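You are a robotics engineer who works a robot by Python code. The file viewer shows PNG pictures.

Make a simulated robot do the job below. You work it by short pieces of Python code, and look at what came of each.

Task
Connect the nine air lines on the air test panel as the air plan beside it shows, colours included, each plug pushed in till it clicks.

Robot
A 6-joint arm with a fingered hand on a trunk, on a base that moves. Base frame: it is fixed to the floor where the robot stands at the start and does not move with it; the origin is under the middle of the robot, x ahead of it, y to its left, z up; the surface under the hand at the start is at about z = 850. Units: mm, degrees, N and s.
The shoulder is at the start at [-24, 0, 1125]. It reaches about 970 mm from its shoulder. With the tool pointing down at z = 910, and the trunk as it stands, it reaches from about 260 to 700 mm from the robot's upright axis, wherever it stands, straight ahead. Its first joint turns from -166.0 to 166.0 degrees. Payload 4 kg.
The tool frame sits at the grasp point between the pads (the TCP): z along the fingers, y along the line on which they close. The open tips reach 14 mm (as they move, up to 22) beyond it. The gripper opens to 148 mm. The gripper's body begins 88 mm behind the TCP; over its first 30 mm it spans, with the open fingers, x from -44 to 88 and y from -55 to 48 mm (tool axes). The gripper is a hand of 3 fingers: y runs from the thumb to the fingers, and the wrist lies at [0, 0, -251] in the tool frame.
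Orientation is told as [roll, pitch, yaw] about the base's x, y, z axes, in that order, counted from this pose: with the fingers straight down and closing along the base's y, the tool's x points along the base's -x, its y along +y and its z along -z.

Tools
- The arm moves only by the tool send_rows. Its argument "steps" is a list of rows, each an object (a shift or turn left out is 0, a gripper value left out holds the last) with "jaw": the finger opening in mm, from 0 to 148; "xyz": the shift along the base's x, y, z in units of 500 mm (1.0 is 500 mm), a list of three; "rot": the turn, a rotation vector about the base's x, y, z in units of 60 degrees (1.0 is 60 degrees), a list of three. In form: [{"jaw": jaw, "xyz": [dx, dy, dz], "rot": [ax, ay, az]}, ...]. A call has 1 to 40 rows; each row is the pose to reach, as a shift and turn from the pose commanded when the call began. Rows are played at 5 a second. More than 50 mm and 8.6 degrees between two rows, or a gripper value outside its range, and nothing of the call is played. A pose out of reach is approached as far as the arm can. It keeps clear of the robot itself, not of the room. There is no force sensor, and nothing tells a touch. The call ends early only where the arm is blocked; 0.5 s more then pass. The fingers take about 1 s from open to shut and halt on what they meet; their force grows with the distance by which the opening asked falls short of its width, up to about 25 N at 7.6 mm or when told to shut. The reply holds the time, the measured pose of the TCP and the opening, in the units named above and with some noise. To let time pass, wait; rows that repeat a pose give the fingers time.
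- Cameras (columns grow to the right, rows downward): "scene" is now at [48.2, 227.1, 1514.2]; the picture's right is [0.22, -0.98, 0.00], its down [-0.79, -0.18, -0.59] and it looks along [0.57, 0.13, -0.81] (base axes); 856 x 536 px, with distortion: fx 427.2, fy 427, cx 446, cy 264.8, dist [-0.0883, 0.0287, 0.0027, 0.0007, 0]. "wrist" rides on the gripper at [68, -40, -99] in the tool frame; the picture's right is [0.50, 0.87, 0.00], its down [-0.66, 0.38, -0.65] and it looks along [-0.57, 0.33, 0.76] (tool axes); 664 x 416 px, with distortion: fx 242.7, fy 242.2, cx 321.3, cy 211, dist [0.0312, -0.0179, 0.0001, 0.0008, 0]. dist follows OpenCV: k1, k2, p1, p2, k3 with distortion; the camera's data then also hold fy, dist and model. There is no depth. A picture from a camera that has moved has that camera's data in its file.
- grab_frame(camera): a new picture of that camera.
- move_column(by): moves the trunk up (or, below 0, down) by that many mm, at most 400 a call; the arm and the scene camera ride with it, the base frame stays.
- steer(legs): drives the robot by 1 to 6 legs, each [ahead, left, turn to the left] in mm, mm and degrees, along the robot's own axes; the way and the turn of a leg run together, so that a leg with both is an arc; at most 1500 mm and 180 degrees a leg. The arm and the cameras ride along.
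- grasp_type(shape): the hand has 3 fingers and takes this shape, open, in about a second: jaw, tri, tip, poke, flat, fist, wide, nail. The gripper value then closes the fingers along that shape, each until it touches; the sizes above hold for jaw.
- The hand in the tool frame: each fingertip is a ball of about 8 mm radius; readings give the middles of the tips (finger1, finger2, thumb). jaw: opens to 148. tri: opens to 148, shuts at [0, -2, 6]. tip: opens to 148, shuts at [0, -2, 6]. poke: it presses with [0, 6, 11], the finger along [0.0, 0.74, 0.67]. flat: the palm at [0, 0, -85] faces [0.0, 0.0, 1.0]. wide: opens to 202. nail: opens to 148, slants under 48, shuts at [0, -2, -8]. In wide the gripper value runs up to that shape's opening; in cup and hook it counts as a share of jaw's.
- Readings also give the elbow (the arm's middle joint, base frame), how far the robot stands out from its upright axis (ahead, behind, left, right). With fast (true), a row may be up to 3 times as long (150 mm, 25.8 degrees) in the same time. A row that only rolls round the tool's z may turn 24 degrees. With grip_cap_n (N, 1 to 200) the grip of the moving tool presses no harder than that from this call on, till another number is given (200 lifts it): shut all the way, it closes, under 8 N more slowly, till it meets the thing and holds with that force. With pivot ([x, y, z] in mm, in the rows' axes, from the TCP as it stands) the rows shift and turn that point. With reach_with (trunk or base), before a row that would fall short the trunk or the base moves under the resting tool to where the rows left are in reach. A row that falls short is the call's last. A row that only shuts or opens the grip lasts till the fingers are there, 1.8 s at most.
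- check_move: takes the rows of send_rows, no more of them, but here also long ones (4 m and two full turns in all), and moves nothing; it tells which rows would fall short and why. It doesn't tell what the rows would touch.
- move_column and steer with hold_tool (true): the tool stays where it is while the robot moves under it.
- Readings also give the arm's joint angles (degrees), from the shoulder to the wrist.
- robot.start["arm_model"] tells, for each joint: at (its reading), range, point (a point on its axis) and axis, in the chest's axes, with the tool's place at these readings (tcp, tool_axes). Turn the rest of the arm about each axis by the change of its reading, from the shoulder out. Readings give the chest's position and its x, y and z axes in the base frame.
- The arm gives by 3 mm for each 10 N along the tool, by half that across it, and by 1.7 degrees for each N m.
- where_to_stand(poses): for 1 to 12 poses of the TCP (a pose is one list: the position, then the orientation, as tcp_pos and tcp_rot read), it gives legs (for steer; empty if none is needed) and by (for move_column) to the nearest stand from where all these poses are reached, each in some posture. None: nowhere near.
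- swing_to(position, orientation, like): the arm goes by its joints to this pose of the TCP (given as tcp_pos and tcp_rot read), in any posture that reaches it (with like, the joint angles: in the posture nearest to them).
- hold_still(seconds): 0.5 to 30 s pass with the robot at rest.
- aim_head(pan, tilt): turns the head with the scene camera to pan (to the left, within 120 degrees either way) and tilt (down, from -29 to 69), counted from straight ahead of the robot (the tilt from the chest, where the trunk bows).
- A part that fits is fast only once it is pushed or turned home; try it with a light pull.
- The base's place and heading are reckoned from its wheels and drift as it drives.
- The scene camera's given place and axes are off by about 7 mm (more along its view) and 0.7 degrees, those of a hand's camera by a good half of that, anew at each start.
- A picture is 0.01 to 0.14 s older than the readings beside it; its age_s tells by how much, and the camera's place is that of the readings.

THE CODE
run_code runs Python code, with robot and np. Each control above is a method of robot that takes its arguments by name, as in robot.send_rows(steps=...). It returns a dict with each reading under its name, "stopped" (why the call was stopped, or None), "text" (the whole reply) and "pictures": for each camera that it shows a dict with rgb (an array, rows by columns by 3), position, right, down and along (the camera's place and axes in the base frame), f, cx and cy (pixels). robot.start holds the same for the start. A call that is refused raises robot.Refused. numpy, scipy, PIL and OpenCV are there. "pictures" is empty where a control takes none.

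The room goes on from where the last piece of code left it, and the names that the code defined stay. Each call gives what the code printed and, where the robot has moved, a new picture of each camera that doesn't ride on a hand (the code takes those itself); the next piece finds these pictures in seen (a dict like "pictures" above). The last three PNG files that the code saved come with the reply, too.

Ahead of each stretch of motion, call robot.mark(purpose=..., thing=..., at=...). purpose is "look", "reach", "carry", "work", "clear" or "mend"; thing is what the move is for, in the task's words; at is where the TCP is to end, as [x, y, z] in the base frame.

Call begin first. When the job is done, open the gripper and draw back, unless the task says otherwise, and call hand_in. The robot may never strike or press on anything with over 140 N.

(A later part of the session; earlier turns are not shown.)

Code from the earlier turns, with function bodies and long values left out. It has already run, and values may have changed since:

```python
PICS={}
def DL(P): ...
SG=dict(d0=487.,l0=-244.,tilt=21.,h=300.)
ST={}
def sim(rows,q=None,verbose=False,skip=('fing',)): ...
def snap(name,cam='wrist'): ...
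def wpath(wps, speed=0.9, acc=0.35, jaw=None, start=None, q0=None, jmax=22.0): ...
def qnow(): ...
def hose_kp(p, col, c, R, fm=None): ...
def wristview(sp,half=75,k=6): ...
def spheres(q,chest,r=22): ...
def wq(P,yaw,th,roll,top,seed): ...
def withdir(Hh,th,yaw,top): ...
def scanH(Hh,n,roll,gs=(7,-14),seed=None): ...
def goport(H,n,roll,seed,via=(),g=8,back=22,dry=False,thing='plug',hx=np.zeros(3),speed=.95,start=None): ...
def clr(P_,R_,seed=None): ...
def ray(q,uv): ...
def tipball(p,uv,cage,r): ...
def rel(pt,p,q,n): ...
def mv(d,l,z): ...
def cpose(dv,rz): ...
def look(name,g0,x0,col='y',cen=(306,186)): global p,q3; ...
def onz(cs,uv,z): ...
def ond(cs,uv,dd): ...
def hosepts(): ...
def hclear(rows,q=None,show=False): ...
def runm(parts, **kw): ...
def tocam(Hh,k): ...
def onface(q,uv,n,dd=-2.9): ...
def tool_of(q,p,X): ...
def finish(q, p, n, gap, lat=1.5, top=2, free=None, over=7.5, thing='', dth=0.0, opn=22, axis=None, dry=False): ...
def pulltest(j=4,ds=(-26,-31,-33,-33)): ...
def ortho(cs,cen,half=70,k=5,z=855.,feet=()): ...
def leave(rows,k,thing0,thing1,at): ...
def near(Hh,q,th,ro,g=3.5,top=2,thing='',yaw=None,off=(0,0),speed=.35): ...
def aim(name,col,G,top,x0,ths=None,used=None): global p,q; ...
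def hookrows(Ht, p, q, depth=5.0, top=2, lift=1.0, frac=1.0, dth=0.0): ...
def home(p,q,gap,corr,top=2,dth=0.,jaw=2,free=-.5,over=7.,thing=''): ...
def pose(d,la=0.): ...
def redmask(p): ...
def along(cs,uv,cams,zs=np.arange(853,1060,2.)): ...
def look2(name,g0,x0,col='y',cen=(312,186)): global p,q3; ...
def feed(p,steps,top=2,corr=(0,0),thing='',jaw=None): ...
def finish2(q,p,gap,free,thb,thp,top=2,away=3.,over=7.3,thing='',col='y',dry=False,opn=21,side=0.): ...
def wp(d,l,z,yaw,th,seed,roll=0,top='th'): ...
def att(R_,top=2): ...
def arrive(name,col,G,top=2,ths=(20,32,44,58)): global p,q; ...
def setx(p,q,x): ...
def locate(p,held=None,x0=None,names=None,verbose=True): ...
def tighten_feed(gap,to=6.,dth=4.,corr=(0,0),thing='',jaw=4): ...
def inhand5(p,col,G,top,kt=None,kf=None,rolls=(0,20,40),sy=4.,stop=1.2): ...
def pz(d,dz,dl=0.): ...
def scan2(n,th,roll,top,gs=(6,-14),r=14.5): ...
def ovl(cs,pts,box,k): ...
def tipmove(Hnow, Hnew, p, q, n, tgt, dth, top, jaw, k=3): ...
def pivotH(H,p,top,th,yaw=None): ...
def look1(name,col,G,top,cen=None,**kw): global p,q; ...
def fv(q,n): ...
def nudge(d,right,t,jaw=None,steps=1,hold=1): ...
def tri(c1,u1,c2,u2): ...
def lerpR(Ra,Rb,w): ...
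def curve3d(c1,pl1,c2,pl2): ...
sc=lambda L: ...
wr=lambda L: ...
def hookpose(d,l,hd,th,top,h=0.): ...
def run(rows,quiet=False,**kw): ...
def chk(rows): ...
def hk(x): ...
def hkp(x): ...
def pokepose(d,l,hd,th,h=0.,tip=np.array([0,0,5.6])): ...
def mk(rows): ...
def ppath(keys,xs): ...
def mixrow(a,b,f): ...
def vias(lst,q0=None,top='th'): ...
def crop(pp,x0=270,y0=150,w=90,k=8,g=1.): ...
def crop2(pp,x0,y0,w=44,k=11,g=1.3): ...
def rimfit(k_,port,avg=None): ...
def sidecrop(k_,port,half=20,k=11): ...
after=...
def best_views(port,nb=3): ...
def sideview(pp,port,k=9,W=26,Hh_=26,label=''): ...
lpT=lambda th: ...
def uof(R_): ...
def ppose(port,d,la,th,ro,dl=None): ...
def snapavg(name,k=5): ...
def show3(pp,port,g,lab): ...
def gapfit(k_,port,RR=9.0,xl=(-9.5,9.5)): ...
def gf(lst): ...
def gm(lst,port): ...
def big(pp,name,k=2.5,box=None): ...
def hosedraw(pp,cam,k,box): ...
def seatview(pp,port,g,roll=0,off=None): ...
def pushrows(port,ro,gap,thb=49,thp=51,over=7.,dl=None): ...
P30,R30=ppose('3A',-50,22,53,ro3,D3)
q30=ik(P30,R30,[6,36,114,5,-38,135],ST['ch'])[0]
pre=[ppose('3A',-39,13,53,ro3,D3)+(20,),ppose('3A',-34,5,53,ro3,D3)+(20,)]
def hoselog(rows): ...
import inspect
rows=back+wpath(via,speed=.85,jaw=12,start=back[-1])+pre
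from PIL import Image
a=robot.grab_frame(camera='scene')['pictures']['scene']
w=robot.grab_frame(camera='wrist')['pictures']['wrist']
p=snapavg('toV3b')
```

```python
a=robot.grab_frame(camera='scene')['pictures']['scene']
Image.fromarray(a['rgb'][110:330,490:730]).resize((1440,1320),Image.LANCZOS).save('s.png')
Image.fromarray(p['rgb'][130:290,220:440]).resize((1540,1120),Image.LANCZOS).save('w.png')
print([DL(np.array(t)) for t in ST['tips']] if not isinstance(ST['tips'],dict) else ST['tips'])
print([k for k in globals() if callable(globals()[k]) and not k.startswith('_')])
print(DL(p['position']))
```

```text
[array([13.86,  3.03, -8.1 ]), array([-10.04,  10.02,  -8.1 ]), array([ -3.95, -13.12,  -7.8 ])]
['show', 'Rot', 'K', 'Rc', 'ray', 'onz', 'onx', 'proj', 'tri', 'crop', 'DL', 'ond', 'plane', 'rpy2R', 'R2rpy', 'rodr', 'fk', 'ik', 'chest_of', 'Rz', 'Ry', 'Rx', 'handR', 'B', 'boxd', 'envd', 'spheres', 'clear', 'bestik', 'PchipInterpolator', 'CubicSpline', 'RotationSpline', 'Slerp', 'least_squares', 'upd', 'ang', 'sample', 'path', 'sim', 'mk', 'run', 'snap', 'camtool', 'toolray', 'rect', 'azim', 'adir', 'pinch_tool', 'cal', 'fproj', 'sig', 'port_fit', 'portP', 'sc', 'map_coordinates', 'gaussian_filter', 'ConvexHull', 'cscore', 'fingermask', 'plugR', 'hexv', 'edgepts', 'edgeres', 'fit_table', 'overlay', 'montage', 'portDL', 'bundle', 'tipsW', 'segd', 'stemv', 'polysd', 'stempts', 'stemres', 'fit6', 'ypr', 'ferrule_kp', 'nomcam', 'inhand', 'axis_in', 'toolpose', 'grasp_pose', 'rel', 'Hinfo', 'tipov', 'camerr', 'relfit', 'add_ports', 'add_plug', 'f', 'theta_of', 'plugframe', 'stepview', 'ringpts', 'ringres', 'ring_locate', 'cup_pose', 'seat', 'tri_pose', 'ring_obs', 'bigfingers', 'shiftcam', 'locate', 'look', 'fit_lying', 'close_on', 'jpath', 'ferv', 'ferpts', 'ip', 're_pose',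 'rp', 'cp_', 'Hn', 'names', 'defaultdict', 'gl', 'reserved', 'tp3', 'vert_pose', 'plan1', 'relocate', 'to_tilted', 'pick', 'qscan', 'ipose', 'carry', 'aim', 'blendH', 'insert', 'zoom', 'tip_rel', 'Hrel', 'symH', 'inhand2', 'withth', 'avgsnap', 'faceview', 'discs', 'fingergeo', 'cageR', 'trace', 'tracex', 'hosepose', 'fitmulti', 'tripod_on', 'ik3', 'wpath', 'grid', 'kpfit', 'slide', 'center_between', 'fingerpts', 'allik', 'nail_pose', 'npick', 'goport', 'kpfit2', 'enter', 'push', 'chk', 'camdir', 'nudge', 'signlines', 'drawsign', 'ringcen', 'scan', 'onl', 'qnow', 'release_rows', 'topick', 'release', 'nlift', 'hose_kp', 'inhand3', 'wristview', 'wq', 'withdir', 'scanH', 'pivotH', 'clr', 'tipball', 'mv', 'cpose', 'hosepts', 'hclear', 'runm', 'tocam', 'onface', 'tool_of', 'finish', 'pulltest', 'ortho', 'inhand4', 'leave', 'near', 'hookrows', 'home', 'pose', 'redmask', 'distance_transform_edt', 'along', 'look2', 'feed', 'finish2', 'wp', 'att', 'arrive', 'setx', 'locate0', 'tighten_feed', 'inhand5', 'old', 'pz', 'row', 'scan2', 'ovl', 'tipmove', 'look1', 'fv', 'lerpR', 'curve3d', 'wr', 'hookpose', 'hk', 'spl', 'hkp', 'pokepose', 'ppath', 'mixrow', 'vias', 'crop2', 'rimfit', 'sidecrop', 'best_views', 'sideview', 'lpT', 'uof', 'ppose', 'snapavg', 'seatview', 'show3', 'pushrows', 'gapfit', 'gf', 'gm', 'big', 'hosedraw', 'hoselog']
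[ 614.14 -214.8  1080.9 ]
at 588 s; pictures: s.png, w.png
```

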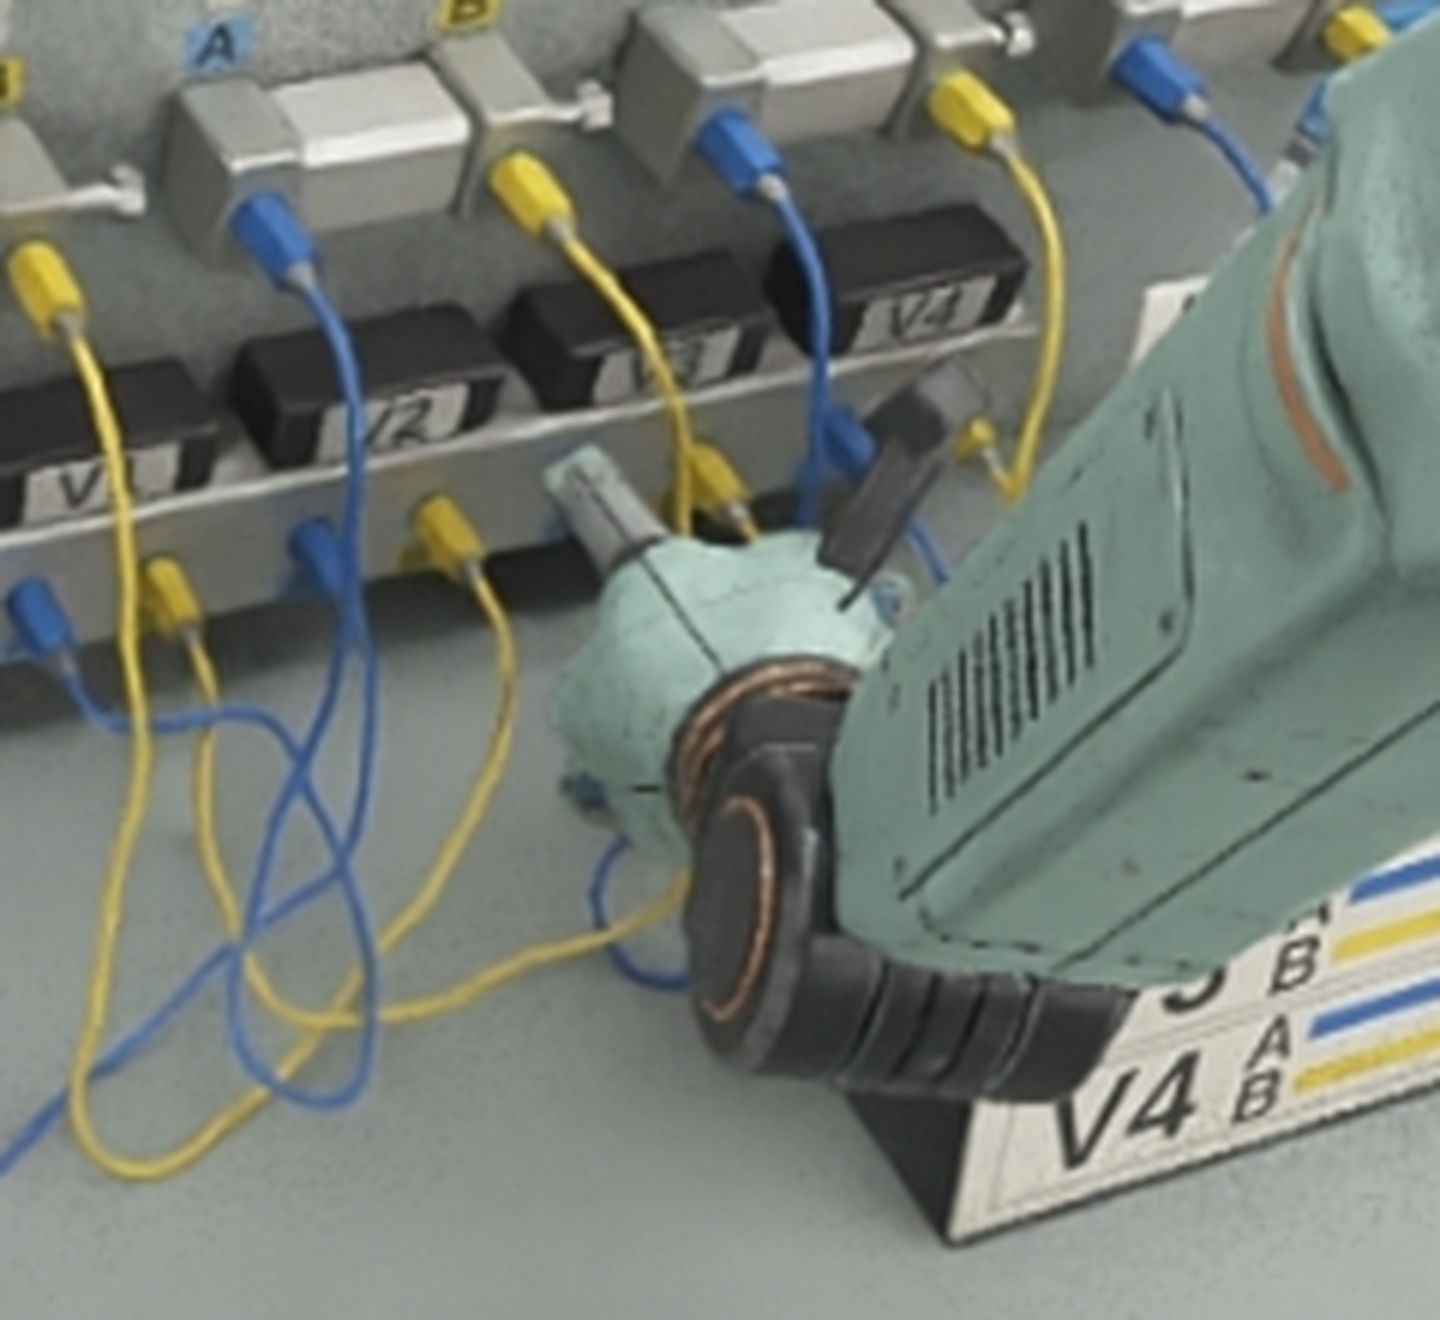

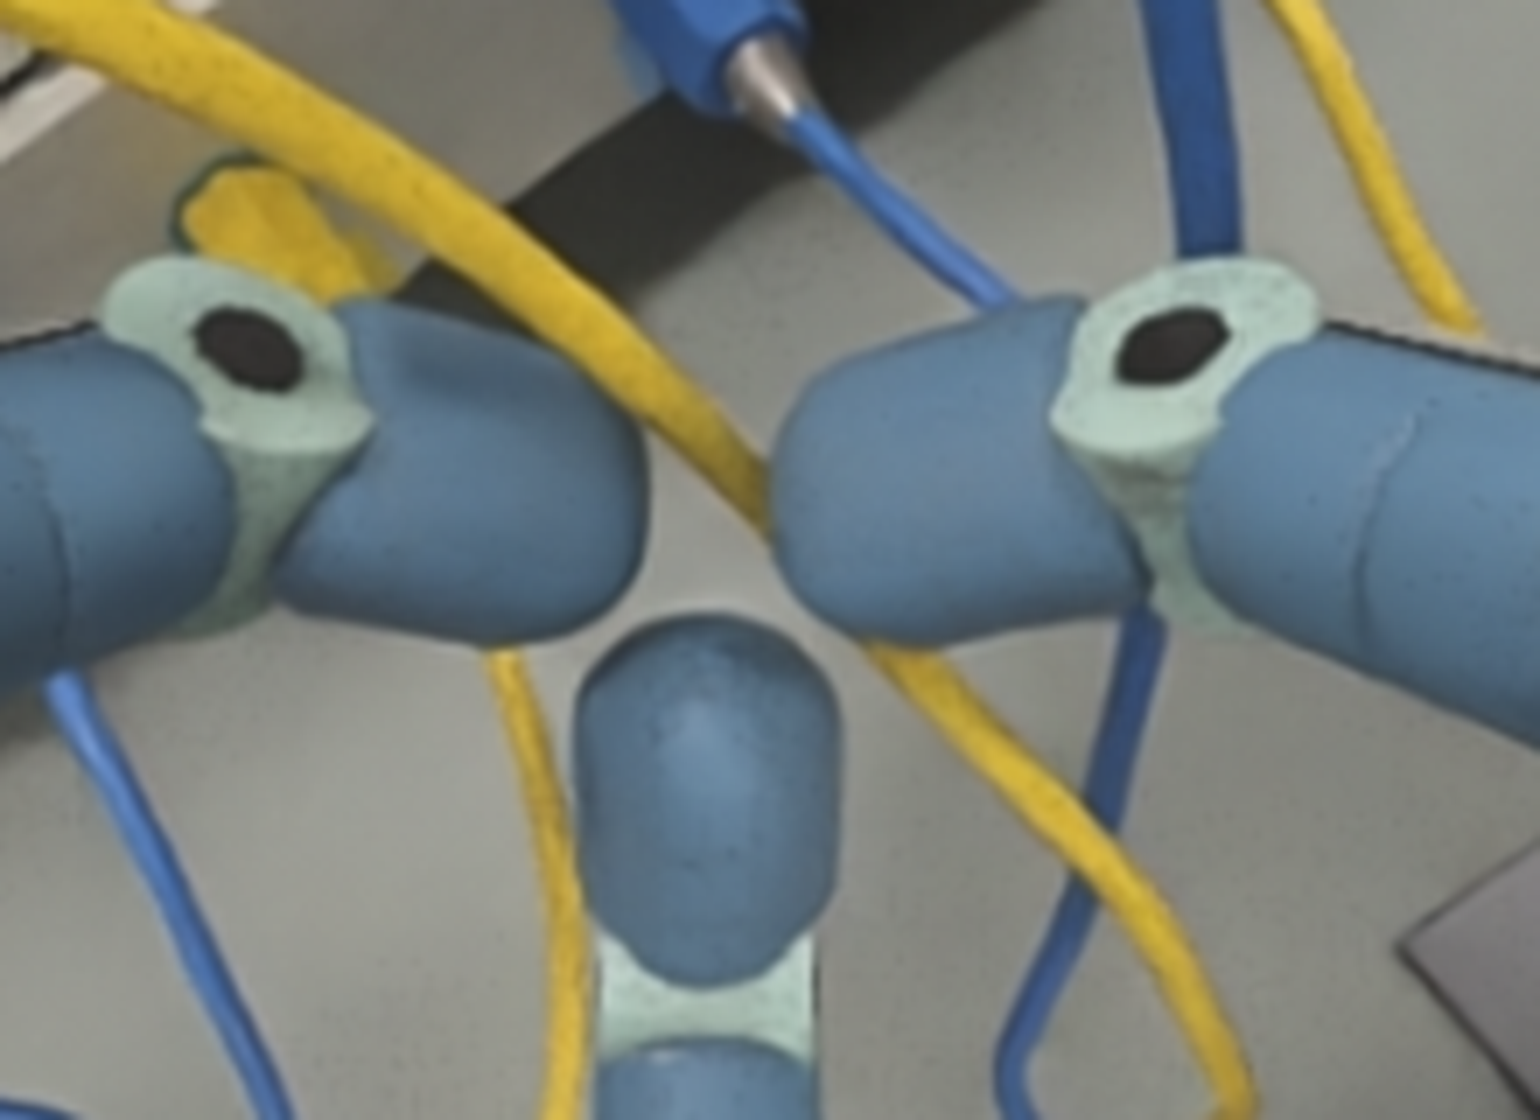

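```python
print(SG)
via=vias([(648,-213,982,0,53,36),(640,-226,992,0,52,36),(652,-237,986,0,52,36),(680,-238,965,0,53,36)])+[(P30,q30)]
rows=wpath(via,speed=.5,jaw=12)+pre
sim(rows,verbose=True); hoselog(rows); chk(rows)
```

```text
{'d0': 484.0, 'l0': -251.0, 'tilt': 20.0, 'h': 310.0}
(648, -213, 982, 0) [  7.  24. 131.  -1. -43. 139.] 0.0
(640, -226, 992, 0) [  9.  22. 131.  -3. -41. 140.] 0.0
(652, -237, 986, 0) [ 10.  25. 128.  -4. -40. 140.] 0.0
(680, -238, 965, 0) [  9.  30. 123.  -3. -41. 140.] 0.0
0 [ 658.46 -213.15  973.18] [  6.32  26.39 128.68   0.85 -43.36 138.31] 0.0 2 (22, 'sign', 'cam')
1 [ 643.25 -217.01  987.63] [  7.99  23.23 131.08  -1.73 -42.5  139.38] 0.0 3 (14, 'sign', 'cam')
2 [ 646.5 -234.6  988.9] [  9.8   23.59 128.92  -3.46 -40.15 140.14] 0.0 2 (-3, 'sign', 'cam')
3 [ 664.61 -237.73  976.96] [  9.28  26.87 125.65  -3.41 -40.55 140.2 ] 0.0 3 (7, 'sign', 'cam')
4 [ 682.26 -237.97  963.39] [  8.4   30.18 122.53  -2.65 -41.16 140.01] 0.0 3 (20, 'sign', 'hand-120')
5 [ 700.51 -236.14  950.78] [  7.01  33.12 119.21  -0.41 -40.8  138.96] 0.0 3 (38, 'sign', 'hand-130')
6 [ 713.37 -233.75  942.29] [  5.81  35.02 116.8    1.92 -40.16 137.77] 0.0 2 (48, 'plugs', 'cam')
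7 [ 724.31 -239.15  935.01] [  5.91  36.94 114.18   1.77 -39.52 137.85] 0.0 3 (37, 'plugs', 'cam')
8 [ 729.26 -243.91  928.54] [  6.2   38.29 112.67   1.34 -39.36 138.07] 0.0 2 (32, 'plugs', 'cam')
rows 9 end q [  6.2   38.29 112.67   1.34 -39.36 138.07] max dq 3 max err 0.0 clear (-3, 'sign', 'cam', 2)
0 {'TB': (-2, 'fing1t')} [(22, 'sign', 'cam')]
1 {'TB': (2, 'fing0b')} [(7, 'sign', 'fing5a')]
2 {'TB': (5, 'fing2b')} [(-3, 'sign', 'cam')]
3 {'GA': (4, 'fing0a'), 'TB': (-4, 'fing3b')} [(7, 'sign', 'cam')]
4 {'GA': (-6, 'fing1a'), 'TB': (-9, 'fing4t')} [(20, 'sign', 'hand-120')]
5 {'GA': (-3, 'fing3a'), 'TB': (-3, 'fing5t')} [(38, 'sign', 'hand-130')]
6 {'GA': (-4, 'fing4a'), '2B': (14, 'fing2b'), 'TB': (-1, 'fing6t')} [(49, 'sign', 'wrist6')]
7 {'GA': (-5, 'fing5a'), '2B': (6, 'fing4b'), 'TB': (-2, 'hand-92')} [(44, 'sign', 'cable')]
8 {'GA': (-1, 'fing5a'), '2B': (5, 'fing4b'), 'TB': (-1, 'hand-110')} [(38, 'sign', 'cable')]
every row is in reach
fingertips at the last pose, as now bent (base frame): [[759.0, -37.0, 937.0], [753.0, -18.0, 923.0], [766.0, -14.0, 944.0]]
at 588 s; pictures: scene
```

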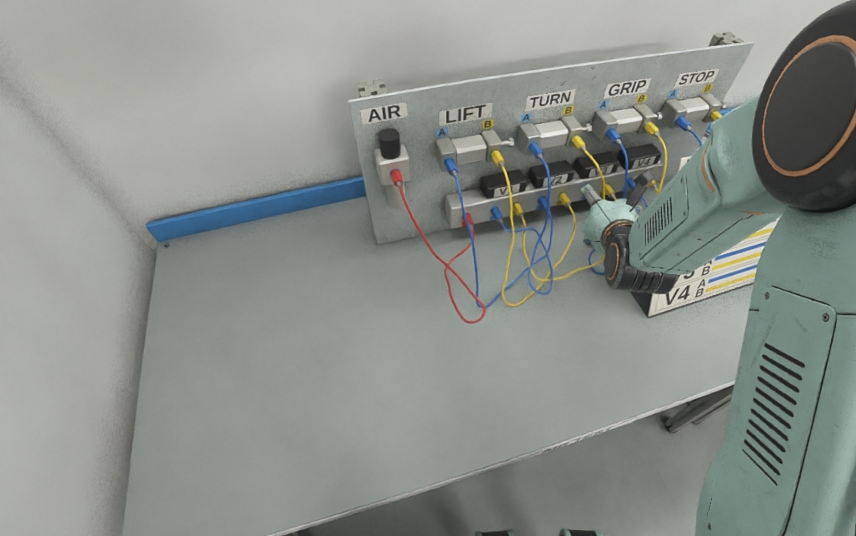

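```python
for v in ([(656,-212,984,-5,53,38),(653,-222,997,-12,52,42),(664,-234,990,-14,52,42),(688,-237,964,-8,53,39)],
          [(656,-212,984,-6,53,36),(653,-222,997,-16,52,36),(664,-234,990,-20,52,36),(688,-237,964,-10,53,36)],
          [(656,-212,984,-4,53,42),(653,-222,997,-10,52,50),(664,-234,990,-12,52,50),(688,-237,964,-6,53,43)]):
    via=vias(v)+[(P30,q30)]
    rows=wpath(via,speed=.5,jaw=12)+pre
    sim(rows); hoselog(rows); print([DL(r_[0]).round(0).tolist() for r_ in rows])
```

```text
(656, -212, 984, -5) [  3.  25. 129.  12. -44. 132.] 0.0
(653, -222, 997, -12) [ -1.  24. 128.  31. -45. 120.] 0.0
(664, -234, 990, -14) [ -1.  27. 124.  33. -44. 118.] 0.0
(688, -237, 964, -8) [  3.  31. 121.  18. -43. 128.] 0.0
rows 11 end q [  6.2   38.29 112.67   1.34 -39.36 138.07] max dq 9 max err 0.0 clear (28, 'sign', 'cam', 0)
0 {'TB': (-1, 'fing1t')} [(28, 'sign', 'cam')]
1 {'TB': (-8, 'fing0b')} [(23, 'sign', 'fing5a')]
2 {'TB': (-4, 'fing0b')} [(21, 'sign', 'fing5a')]
3 {'TB': (-5, 'fing1b')} [(19, 'sign', 'fing5a')]
4 {'GA': (10, 'fing0a'), 'TB': (-7, 'fing4t')} [(30, 'sign', 'fing5a')]
5 {'GA': (-2, 'fing1a'), 'TB': (-6, 'fing4t')} [(34, 'sign', 'cam')]
6 {'GA': (-5, 'fing2a'), 'TB': (-2, 'fing5t')} [(40, 'sign', 'hand-120')]
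7 {'GA': (-4, 'fing3a'), 'TB': (1, 'fing6t')} [(46, 'sign', 'hand-120')]
8 {'GA': (-4, 'fing4a'), '2B': (14, 'fing2b'), 'TB': (-1, 'fing6t')} [(49, 'sign', 'wrist6')]
9 {'GA': (-5, 'fing5a'), '2B': (6, 'fing4b'), 'TB': (-2, 'hand-92')} [(44, 'sign', 'cable')]
10 {'GA': (-1, 'fing5a'), '2B': (5, 'fing4b'), 'TB': (-1, 'hand-110')} [(38, 'sign', 'cable')]
[[661.0, -212.0, 976.0], [655.0, -213.0, 988.0], [653.0, -216.0, 994.0], [655.0, -225.0, 996.0], [670.0, -235.0, 984.0], [681.0, -237.0, 971.0], [692.0, -237.0, 960.0], [705.0, -236.0, 949.0], [713.0, -234.0, 942.0], [724.0, -239.0, 935.0], [729.0, -244.0, 929.0]]
(656, -212, 984, -6) [  3.  25. 129.  13. -42. 134.] 0.0
(653, -222, 997, -16) [ -1.  23. 126.  34. -40. 123.] 0.0
(664, -234, 990, -20) [ -2.  26. 122.  41. -41. 119.] 0.0
(688, -237, 964, -10) [  3.  31. 121.  19. -41. 130.] 0.0
rows 13 end q [  6.2   38.29 112.67   1.34 -39.36 138.07] max dq 8 max err 0.0 clear (23, 'sign', 'cam', 4)
0 {'TB': (-1, 'fing1t')} [(26, 'sign', 'cam')]
1 {'TB': (-8, 'fing1t')} [(23, 'sign', 'fing5a')]
2 {'TB': (-6, 'fing0b')} [(21, 'sign', 'fing5a')]
3 {'TB': (-3, 'fing0b')} [(20, 'sign', 'fing5a')]
4 {'TB': (-7, 'fing1b')} [(20, 'sign', 'fing5a')]
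5 {'GA': (10, 'fing0a'), 'TB': (-7, 'fing4t')} [(25, 'sign', 'cam')]
6 {'GA': (1, 'fing1a'), 'TB': (-9, 'fing4t')} [(28, 'sign', 'cam')]
7 {'GA': (-4, 'fing1a'), 'TB': (-2, 'fing5t')} [(33, 'sign', 'cam')]
8 {'GA': (-2, 'fing2a'), 'TB': (-5, 'fing5t')} [(41, 'sign', 'hand-120')]
9 {'GA': (-3, 'fing3a'), 'TB': (0, 'fing6t')} [(47, 'sign', 'hand-120')]
10 {'GA': (-4, 'fing4a'), '2B': (14, 'fing2b'), 'TB': (-1, 'fing6t')} [(49, 'sign', 'wrist6')]
11 {'GA': (-5, 'fing5a'), '2B': (6, 'fing4b'), 'TB': (-2, 'hand-92')} [(44, 'sign', 'cable')]
12 {'GA': (-1, 'fing5a'), '2B': (5, 'fing4b'), 'TB': (-1, 'hand-110')} [(38, 'sign', 'cable')]
[[661.0, -212.0, 976.0], [655.0, -212.0, 987.0], [654.0, -215.0, 993.0], [653.0, -220.0, 997.0], [657.0, -228.0, 995.0], [671.0, -236.0, 983.0], [678.0, -237.0, 975.0], [685.0, -237.0, 967.0], [695.0, -237.0, 958.0], [706.0, -235.0, 948.0], [713.0, -234.0, 942.0], [724.0, -239.0, 935.0], [729.0, -244.0, 929.0]]
(656, -212, 984, -4) [  2.  26. 130.  14. -47. 127.] 0.0
(653, -222, 997, -10) [ -2.  26. 128.  31. -51. 113.] 0.0
(664, -234, 990, -12) [ -2.  29. 125.  34. -51. 112.] 0.0
(688, -237, 964, -6) [  3.  32. 122.  17. -46. 125.] 0.0
rows 12 end q [  6.2   38.29 112.67   1.34 -39.36 138.07] max dq 8 max err 0.0 clear (31, 'sign', 'cam', 0)
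0 {'TB': (1, 'fing1t')} [(30, 'sign', 'fing5a')]
1 {'TB': (-6, 'fing0b')} [(25, 'sign', 'fing5a')]
2 {'TB': (-7, 'fing0b')} [(24, 'sign', 'fing5a')]
3 {'TB': (-4, 'fing1t')} [(24, 'sign', 'fing5a')]
4 {'TB': (-7, 'fing2b')} [(23, 'sign', 'fing5a')]
5 {'GA': (7, 'fing0a'), 'TB': (-4, 'fing4t')} [(36, 'sign', 'fing5a')]
6 {'GA': (-3, 'fing1a'), 'TB': (-1, 'fing4t')} [(39, 'sign', 'hand-110')]
7 {'GA': (-6, 'fing2a'), 'TB': (1, 'fing5t')} [(41, 'sign', 'hand-120')]
8 {'GA': (-4, 'fing3a'), 'TB': (3, 'fing6t')} [(46, 'sign', 'hand-120')]
9 {'GA': (-4, 'fing4a'), '2B': (14, 'fing2b'), 'TB': (-1, 'fing6t')} [(49, 'sign', 'wrist6')]
10 {'GA': (-5, 'fing5a'), '2B': (6, 'fing4b'), 'TB': (-2, 'hand-92')} [(44, 'sign', 'cable')]
11 {'GA': (-1, 'fing5a'), '2B': (5, 'fing4b'), 'TB': (-1, 'hand-110')} [(38, 'sign', 'cable')]
[[662.0, -212.0, 975.0], [656.0, -212.0, 985.0], [654.0, -214.0, 991.0], [653.0, -218.0, 996.0], [661.0, -232.0, 992.0], [675.0, -236.0, 979.0], [683.0, -237.0, 970.0], [693.0, -237.0, 960.0], [704.0, -236.0, 949.0], [713.0, -234.0, 942.0], [724.0, -239.0, 935.0], [729.0, -244.0, 929.0]]
at 588 s; pictures: none, as the robot has not moved
```

```python
for v in ([(648,-209,981,-6,53,40),(639,-218,991,-16,53,46),(648,-233,988,-20,53,48),(684,-238,966,-10,53,42)],
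          [(648,-209,976,-6,53,40),(638,-220,980,-16,54,46),(648,-234,977,-20,54,48),(684,-238,960,-10,53,42)],):
    via=vias(v)+[(P30,q30)]
    rows=wpath(via,speed=.6,jaw=12)+pre
    sim(rows); hoselog(rows); print([DL(r_[0]).round(0).tolist() for r_ in rows])
```

```text
(648, -209, 981, -6) [  2.  25. 131.  16. -47. 129.] 0.0
(639, -218, 991, -16) [ -4.  26. 129.  37. -52. 116.] 0.0
(648, -233, 988, -20) [ -4.  29. 125.  44. -52. 111.] 0.0
(684, -238, 966, -10) [  1.  31. 122.  23. -45. 123.] 0.0
rows 12 end q [  6.2   38.29 112.67   1.34 -39.36 138.07] max dq 10 max err 0.0 clear (31, 'sign', 'cam', 0)
0 {'TB': (-1, 'fing0t')} [(28, 'sign', 'fing5a')]
1 {'TB': (-4, 'fing0t')} [(23, 'sign', 'fing5a')]
2 {'TB': (1, 'fing0t')} [(22, 'sign', 'fing4a')]
3 {'TB': (3, 'fing1t')} [(19, 'sign', 'fing4a')]
4 {'TB': (-6, 'fing2b')} [(21, 'sign', 'fing5a')]
5 {'GA': (10, 'fing0a'), 'TB': (-7, 'fing4t')} [(29, 'sign', 'fing5a')]
6 {'GA': (-2, 'fing1a'), 'TB': (-4, 'fing4t')} [(37, 'sign', 'cam')]
7 {'GA': (-6, 'fing2a'), 'TB': (0, 'fing5t')} [(43, 'sign', 'hand-110')]
8 {'GA': (-3, 'fing3a'), 'TB': (1, 'fing6t')} [(48, 'sign', 'hand-120')]
9 {'GA': (-4, 'fing4a'), '2B': (14, 'fing2b'), 'TB': (-1, 'fing6t')} [(49, 'sign', 'wrist6')]
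10 {'GA': (-5, 'fing5a'), '2B': (6, 'fing4b'), 'TB': (-2, 'hand-92')} [(44, 'sign', 'cable')]
11 {'GA': (-1, 'fing5a'), '2B': (5, 'fing4b'), 'TB': (-1, 'hand-110')} [(38, 'sign', 'cable')]
[[658.0, -210.0, 973.0], [646.0, -209.0, 983.0], [641.0, -212.0, 988.0], [639.0, -218.0, 991.0], [649.0, -233.0, 988.0], [666.0, -237.0, 978.0], [679.0, -238.0, 970.0], [693.0, -238.0, 960.0], [706.0, -236.0, 949.0], [713.0, -234.0, 942.0], [724.0, -239.0, 935.0], [729.0, -244.0, 929.0]]
(648, -209, 976, -6) [  2.  26. 131.  16. -48. 129.] 0.0
(638, -220, 980, -16) [ -3.  28. 130.  34. -54. 119.] 0.0
(648, -234, 977, -20) [ -4.  30. 125.  41. -54. 114.] 0.0
(684, -238, 960, -10) [  1.  32. 122.  23. -46. 124.] 0.0
rows 12 end q [  6.2   38.29 112.67   1.34 -39.36 138.07] max dq 9 max err 0.0 clear (31, 'sign', 'cam', 0)
0 {'TB': (1, 'fing0t')} [(29, 'sign', 'fing5a')]
1 {'TB': (-6, 'fing0t')} [(24, 'sign', 'fing5a')]
2 {'TB': (-3, 'fing0t')} [(23, 'sign', 'fing5a')]
3 {'TB': (-2, 'fing1t')} [(20, 'sign', 'fing4a')]
4 {'TB': (-7, 'fing2b')} [(22, 'sign', 'fing5a')]
5 {'GA': (6, 'fing0a'), 'TB': (-5, 'fing4t')} [(32, 'sign', 'fing5a')]
6 {'GA': (-4, 'fing1a'), 'TB': (1, 'fing4t')} [(39, 'sign', 'cam')]
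7 {'GA': (-3, 'fing2a'), 'TB': (1, 'fing5t')} [(44, 'sign', 'hand-120')]
8 {'GA': (-2, 'fing3a'), 'TB': (1, 'fing6t')} [(49, 'sign', 'hand-120')]
9 {'GA': (-4, 'fing4a'), '2B': (14, 'fing2b'), 'TB': (-1, 'fing6t')} [(49, 'sign', 'wrist6')]
10 {'GA': (-5, 'fing5a'), '2B': (6, 'fing4b'), 'TB': (-2, 'hand-92')} [(44, 'sign', 'cable')]
11 {'GA': (-1, 'fing5a'), '2B': (5, 'fing4b'), 'TB': (-1, 'hand-110')} [(38, 'sign', 'cable')]
[[658.0, -210.0, 971.0], [646.0, -209.0, 977.0], [641.0, -213.0, 979.0], [638.0, -220.0, 980.0], [648.0, -234.0, 977.0], [666.0, -237.0, 969.0], [680.0, -238.0, 962.0], [694.0, -238.0, 955.0], [707.0, -236.0, 947.0], [713.0, -234.0, 942.0], [724.0, -239.0, 935.0], [729.0, -244.0, 929.0]]
at 588 s; pictures: none, as the robot has not moved
```

```python
via=vias([(648,-209,981,-6,53,40),(638,-217,991,-16,53,46),(646,-232,989,-20,53,48),(684,-238,966,-10,53,42)])+[(P30,q30)]
rows=wpath(via,speed=.6,jaw=12)+pre
sim(rows); print([DL(r_[0]).round(0).tolist() for r_ in rows]); chk(rows)
k=int(np.argmin([np.linalg.norm(DL(r_[0])-np.array([660,-236,982])) for r_ in rows]))+1
robot.mark(purpose='mend',thing='yellow hose across the fingertips, on the way to V3 A',at=[float(v) for v in rows[k-1][0]])
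r=run(rows[:k])
p=snapavg('toV3c'); Image.fromarray(p['rgb']).resize((1328,832),Image.LANCZOS).save('w.png')
```

```text
(648, -209, 981, -6) [  2.  25. 131.  16. -47. 129.] 0.0
(638, -217, 991, -16) [ -4.  26. 130.  38. -52. 116.] 0.0
(646, -232, 989, -20) [ -4.  28. 126.  44. -53. 111.] 0.0
(684, -238, 966, -10) [  1.  31. 122.  23. -45. 123.] 0.0
rows 12 end q [  6.2   38.29 112.67   1.34 -39.36 138.07] max dq 10 max err 0.0 clear (31, 'sign', 'cam', 0)
[[658.0, -211.0, 973.0], [646.0, -209.0, 983.0], [641.0, -212.0, 988.0], [638.0, -217.0, 991.0], [647.0, -232.0, 989.0], [665.0, -237.0, 979.0], [679.0, -238.0, 970.0], [693.0, -238.0, 959.0], [706.0, -236.0, 949.0], [713.0, -234.0, 942.0], [724.0, -239.0, 935.0], [729.0, -244.0, 929.0]]
every row is in reach
fingertips at the last pose, as now bent (base frame): [[759.0, -37.0, 937.0], [753.0, -18.0, 923.0], [766.0, -14.0, 944.0]]
t 589.7 tcp [ 663.37 -237.57  981.9 ] err [-1.44 -1.03  3.  ] rot err 0.34 open 12.1 q [ -1.9  29.4 123.9  36.3 -49.1 115.4]
at 590 s; pictures: scene, w.png
```

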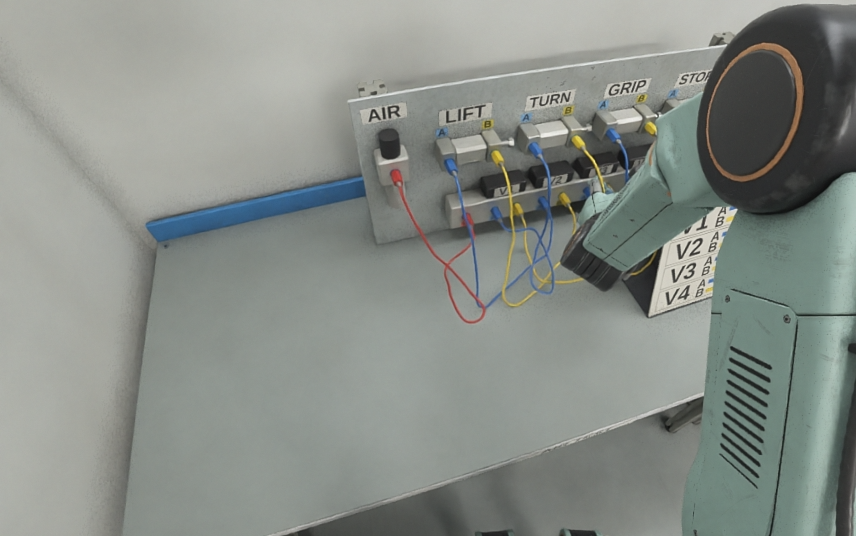

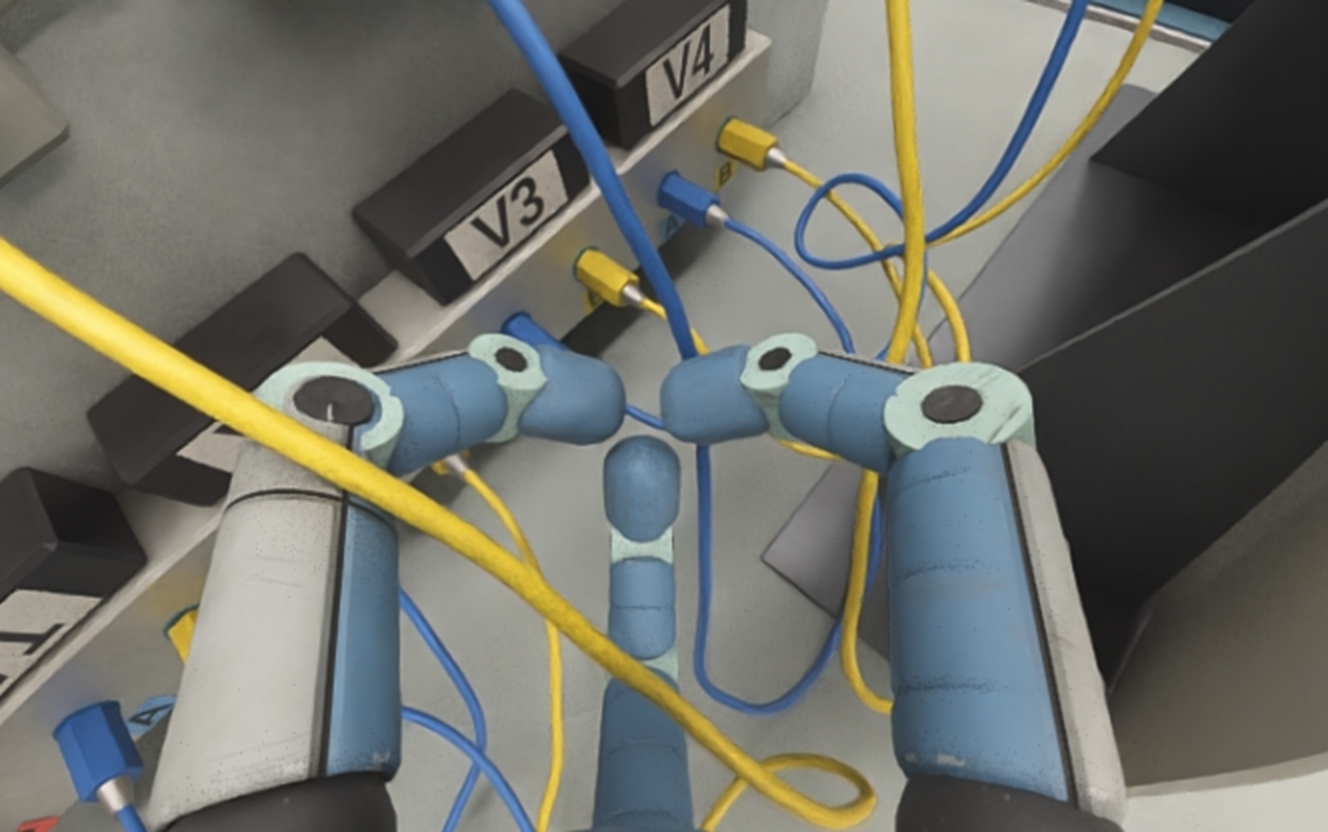

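```python
via=vias([(674,-229,971,-8,53,41),(695,-229,955,-2,53,37)])+[(P30,q30)]
rows=wpath(via,speed=.6,jaw=12)
sim(rows); hoselog(rows); chk(rows)
robot.mark(purpose='reach',thing='blue plug at V3 A',at=[float(v) for v in pre[-1][0]])
r=run(rows)
p=snapavg('toV3d'); Image.fromarray(p['rgb']).resize((1328,832),Image.LANCZOS).save('w.png')
gf([('toV3d','3A'),('toV3d','3B'),('toV3d','4A'),('toV3d','2B')])
```

```text
(674, -229, 971, -8) [  2.  29. 124.  19. -45. 126.] 0.0
(695, -229, 955, -2) [  5.  32. 121.   5. -42. 135.] 0.0
rows 5 end q [  5.82  35.04 116.78   1.92 -40.16 137.77] max dq 10 max err 0.0 clear (34, 'sign', 'cam', 1)
0 {'GA': (11, 'fing0a'), 'TB': (-6, 'fing3t')} [(29, 'sign', 'fing5a')]
1 {'GA': (9, 'fing1a'), 'TB': (-2, 'fing3t')} [(34, 'sign', 'cam')]
2 {'GA': (0, 'fing2a'), 'TB': (-1, 'fing4t')} [(34, 'sign', 'cam')]
3 {'GA': (-10, 'fing3a'), 'TB': (3, 'fing5t')} [(43, 'sign', 'hand-120')]
4 {'GA': (-4, 'fing4a'), '2B': (14, 'fing2b'), 'TB': (-1, 'fing6t')} [(49, 'sign', 'wrist6')]
every row is in reach
fingertips at the last pose, as now bent (base frame): [[741.0, -32.0, 951.0], [735.0, -13.0, 937.0], [748.0, -9.0, 957.0]]
t 591.4 tcp [ 711.42 -235.13  945.  ] err [-1.95 -1.38  2.71] rot err 0.09 open 12.1 q [  6.1  34.7 117.1   1.3 -40.2 138.1]
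3A toV3d gap 1.08 [-2.2 -1.1  8.7  1.1  1. ] res 0.81 n 398 el 37
3B toV3d gap 0.25 [-2.4 -0.6  9.5  0.2  0.8] res 1.36 n 435 el 35
4A toV3d gap 1.09 [-2.3 -0.1 21.6  1.1  0.7] res 0.89 n 525 el 30
2B toV3d fail list index out of range
at 592 s; pictures: scene, w.png
```

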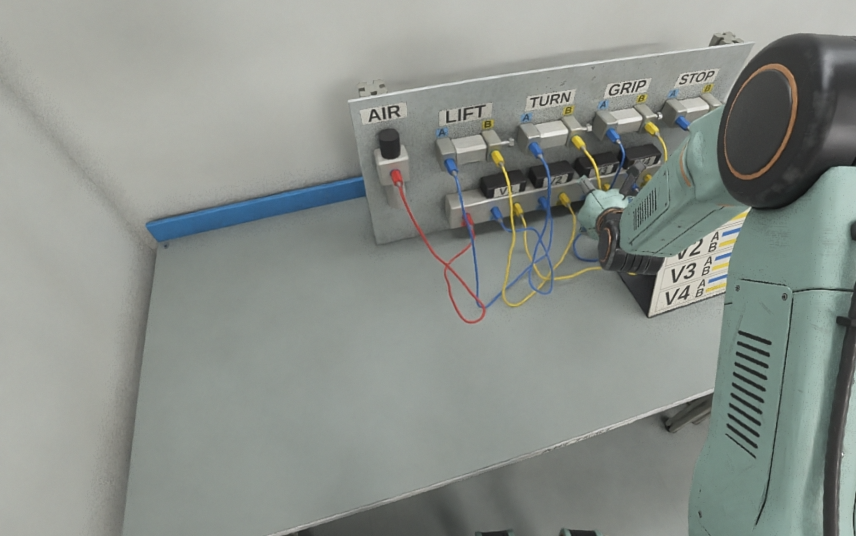

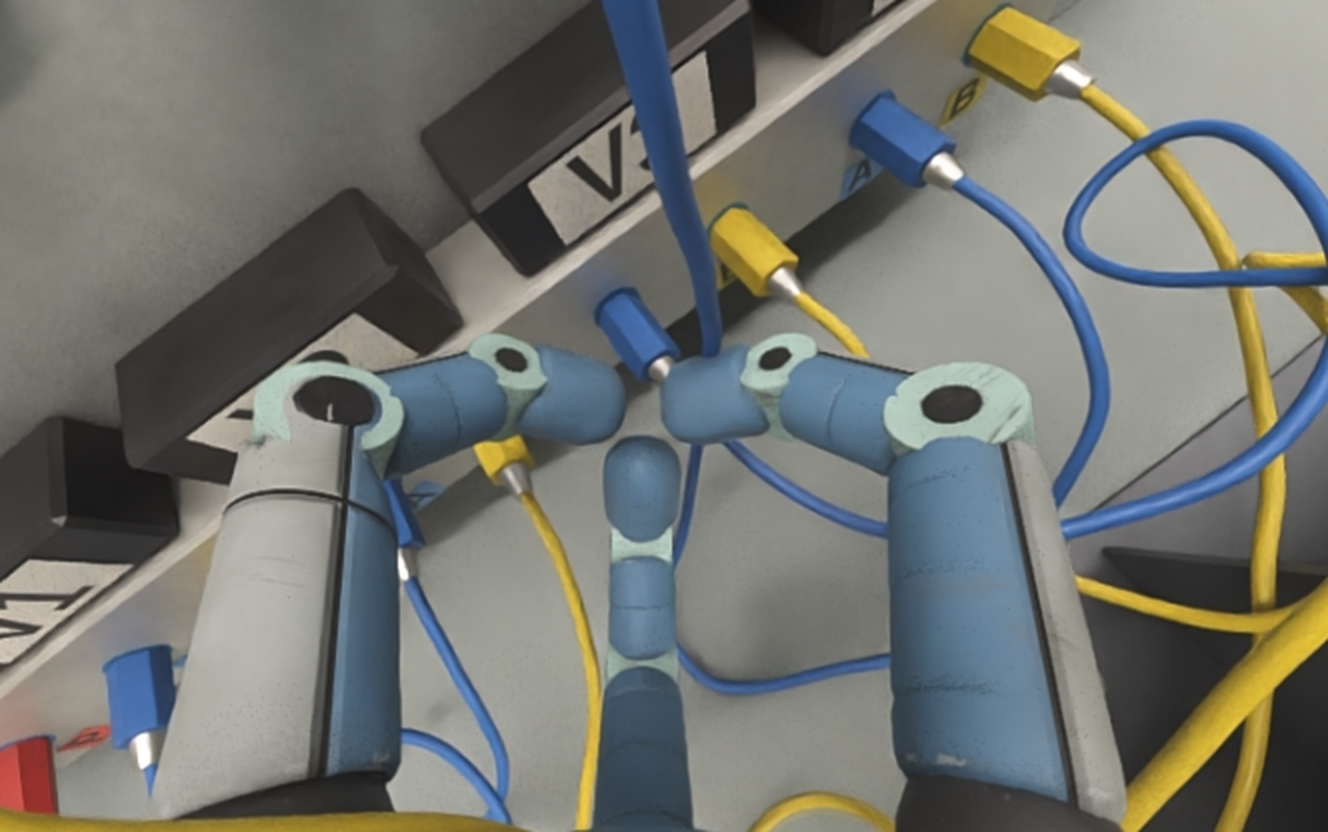

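```python
Image.fromarray(p['rgb'][120:260,270:410]).resize((1120,1120),Image.LANCZOS).save('w.png')
Image.fromarray(p['rgb'][0:100,410:550]).resize((1400,1000),Image.LANCZOS).save('w2.png')
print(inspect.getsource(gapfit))
a=robot.grab_frame(camera='scene')['pictures']['scene']
Image.fromarray(a['rgb'][110:330,490:730]).resize((1200,1100),Image.LANCZOS).save('s.png')
```

```text
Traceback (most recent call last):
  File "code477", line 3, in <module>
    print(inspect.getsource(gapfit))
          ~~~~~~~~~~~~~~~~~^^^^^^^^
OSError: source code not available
at 592 s; pictures: w.png, w2.png
```

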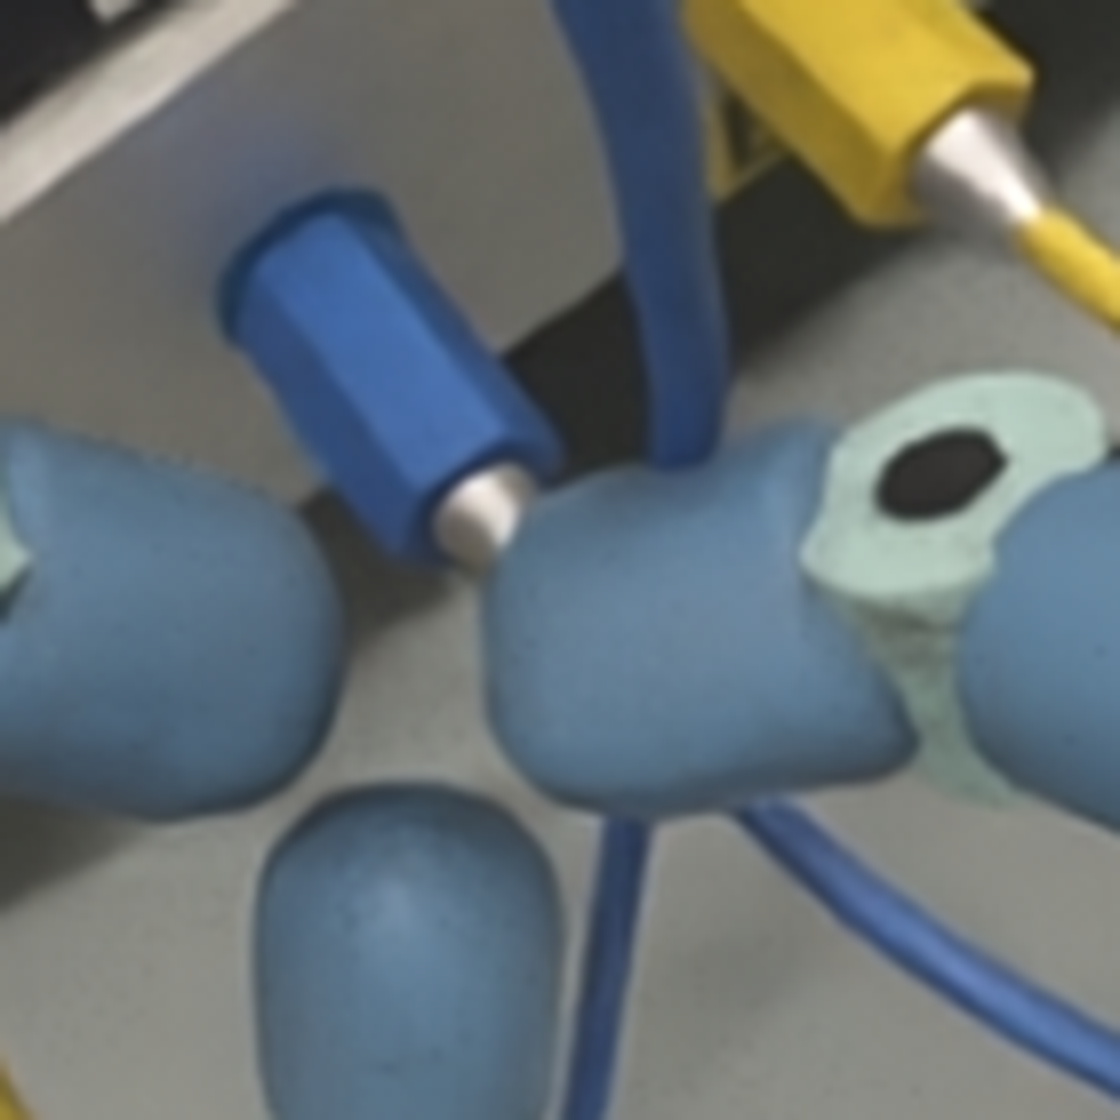

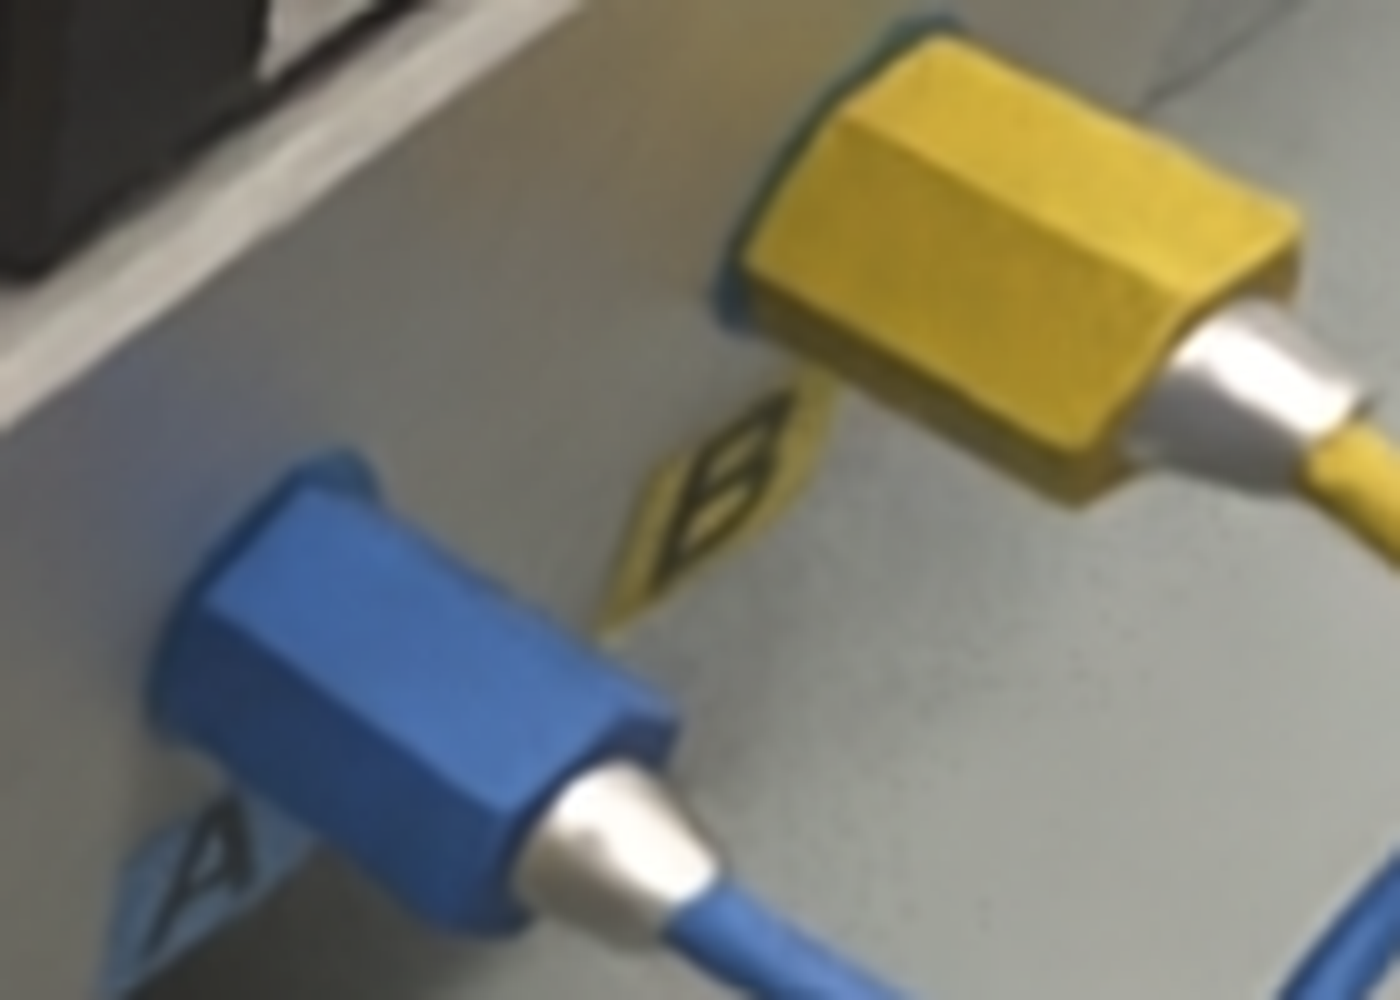

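```python
ks=list(PICS.keys())
ims=[]
for port in ['3A','4A','2A','1A','4B','3B']:
    try:
        bv=best_views(port,5); print(port,after[port],[(b[1],round(b[2]),round(b[3])) for b in bv])
        gf([(b[1],port) for b in bv]); ims.append([sideview(PICS[b[1]],port,k=9,label=b[1]) for b in bv])
    except Exception as e: print(port,e)
W=ims[0][0].size[0]; Hh=ims[0][0].size[1]
M=Image.new('RGB',(W*5,Hh*len(ims)))
for i,r_ in enumerate(ims):
    for j,im in enumerate(r_): M.paste(im,(j*W,i*Hh))
M.save('m.png')
```

```text
3A b2b9 [('y2a6', 227, 9), ('b2b9', 135, 33), ('toV3d', 163, 37), ('y1b4', 177, 24), ('toV3b', 210, 42)]
3A y2a6 gap 0.55 [ 3.5  4.3 -1.2  0.6  1.3] res 2.32 n 596 el 9
3A b2b9 gap 0.47 [-4.2 -1.7 24.6  0.5  0.8] res 0.66 n 373 el 33
3A toV3d gap 1.08 [-2.2 -1.1  8.7  1.1  1. ] res 0.81 n 398 el 37
3A y1b4 gap -1.16 [-0.1 -0.5  4.3 -1.2  1. ] res 1.22 n 241 el 24
3A toV3b gap 1.06 [-3.  -2.5 16.5  1.1  0.7] res 0.70 n 280 el 42
4A b3b11 [('b3b11', 138, 30), ('toV3d', 198, 30), ('b2b8', 191, 22), ('b2b5', 193, 25), ('y3a5', 169, 27)]
4A b3b11 gap 0.06 [-5.4  0.9 27.8  0.1  0.6] res 0.68 n 376 el 30
4A toV3d gap 1.09 [-2.3 -0.1 21.6  1.1  0.7] res 0.89 n 525 el 30
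4A b2b8 gap 0.65 [-4.6  0.7 33.8  0.6  0.7] res 0.95 n 456 el 22
4A b2b5 gap 0.75 [-3.   0.5 30.6  0.8  0.7] res 0.78 n 419 el 25
4A y3a5 gap 0.90 [-3.5  0.7 31.4  0.9  0.7] res 0.93 n 404 el 27
2A k10 [('y2a6', 131, 15), ('b2b5', 149, 33), ('b2b8', 142, 31), ('y1b5', 113, 36), ('k10', 132, 36)]
2A y2a6 gap 0.99 [ 0.5  0.8 39.1  1.   0.9] res 2.01 n 1267 el 15
2A b2b5 gap 0.24 [-2.5 -2.5  8.7  0.2  0.7] res 1.08 n 1252 el 33
2A b2b8 gap -1.50 [ 5.2 -2.1 10.3 -1.5  1.3] res 2.02 n 1010 el 31
2A y1b5 gap 0.05 [-1.5  0.   4.9  0.1  0.8] res 0.85 n 1019 el 36
2A k10 gap 0.25 [-1.1 -2.7 23.1  0.2  0.6] res 0.64 n 305 el 36
1A b1a8 [('pp2', 131, 36), ('pp0', 159, 37), ('toV3c', 268, 31), ('toV3d', 249, 23), ('b1a8', 138, 34)]
1A pp2 gap 0.18 [-1.5 -3.2 54.   0.2  0.9] res 0.98 n 895 el 36
1A pp0 gap -0.77 [ 2.3  4.3  7.3 -0.8  1.3] res 1.00 n 672 el 37
1A toV3c gap 0.59 [-1.8 -1.8  1.   0.6  0.7] res 0.94 n 533 el 31
1A toV3d gap 0.71 [ -0.5  -1.8 -10.8   0.7   0.6] res 1.10 n 536 el 23
1A b1a8 gap -0.13 [-1.5 -2.6 19.9 -0.1  0.7] res 0.82 n 518 el 34
4B w209 [('w209', 137, 25), ('b3a17', 257, 13), ('b2b8', 225, 19), ('b3b6', 158, 25), ('b2b5', 227, 21)]
4B w209 gap -0.20 [-5.5  2.  53.9 -0.2  0.7] res 1.56 n 452 el 25
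4B b3a17 gap 0.63 [-1.6 -0.5 18.1  0.6  0.6] res 1.05 n 512 el 13
4B b2b8 gap 0.82 [-3.5  1.  54.5  0.8  0.7] res 1.43 n 443 el 19
4B b3b6 gap 0.35 [-3.5  1.3 49.8  0.4  0.6] res 1.67 n 414 el 25
4B b2b5 gap 0.38 [-2.6  0.4 -1.4  0.4  0.9] res 1.39 n 389 el 21
3B y3a10 [('y3a10', 138, 36), ('b2a5', 245, 13), ('b2b8', 154, 28), ('b2b5', 158, 31), ('toV3d', 172, 35)]
3B y3a10 gap 0.07 [-4.  -1.9 21.4  0.1  0.6] res 1.35 n 543 el 36
3B b2a5 gap -1.47 [ 0.4 -2.4 27.1 -1.5  1.3] res 1.74 n 505 el 13
3B b2b8 gap 0.48 [-4.7  0.1 23.6  0.5  0.6] res 1.21 n 459 el 28
3B b2b5 gap 0.23 [-3.5  0.  22.9  0.2  0.6] res 1.30 n 468 el 31
3B toV3d gap 0.25 [-2.4 -0.6  9.5  0.2  0.8] res 1.36 n 435 el 35
at 592 s; pictures: m.png
```

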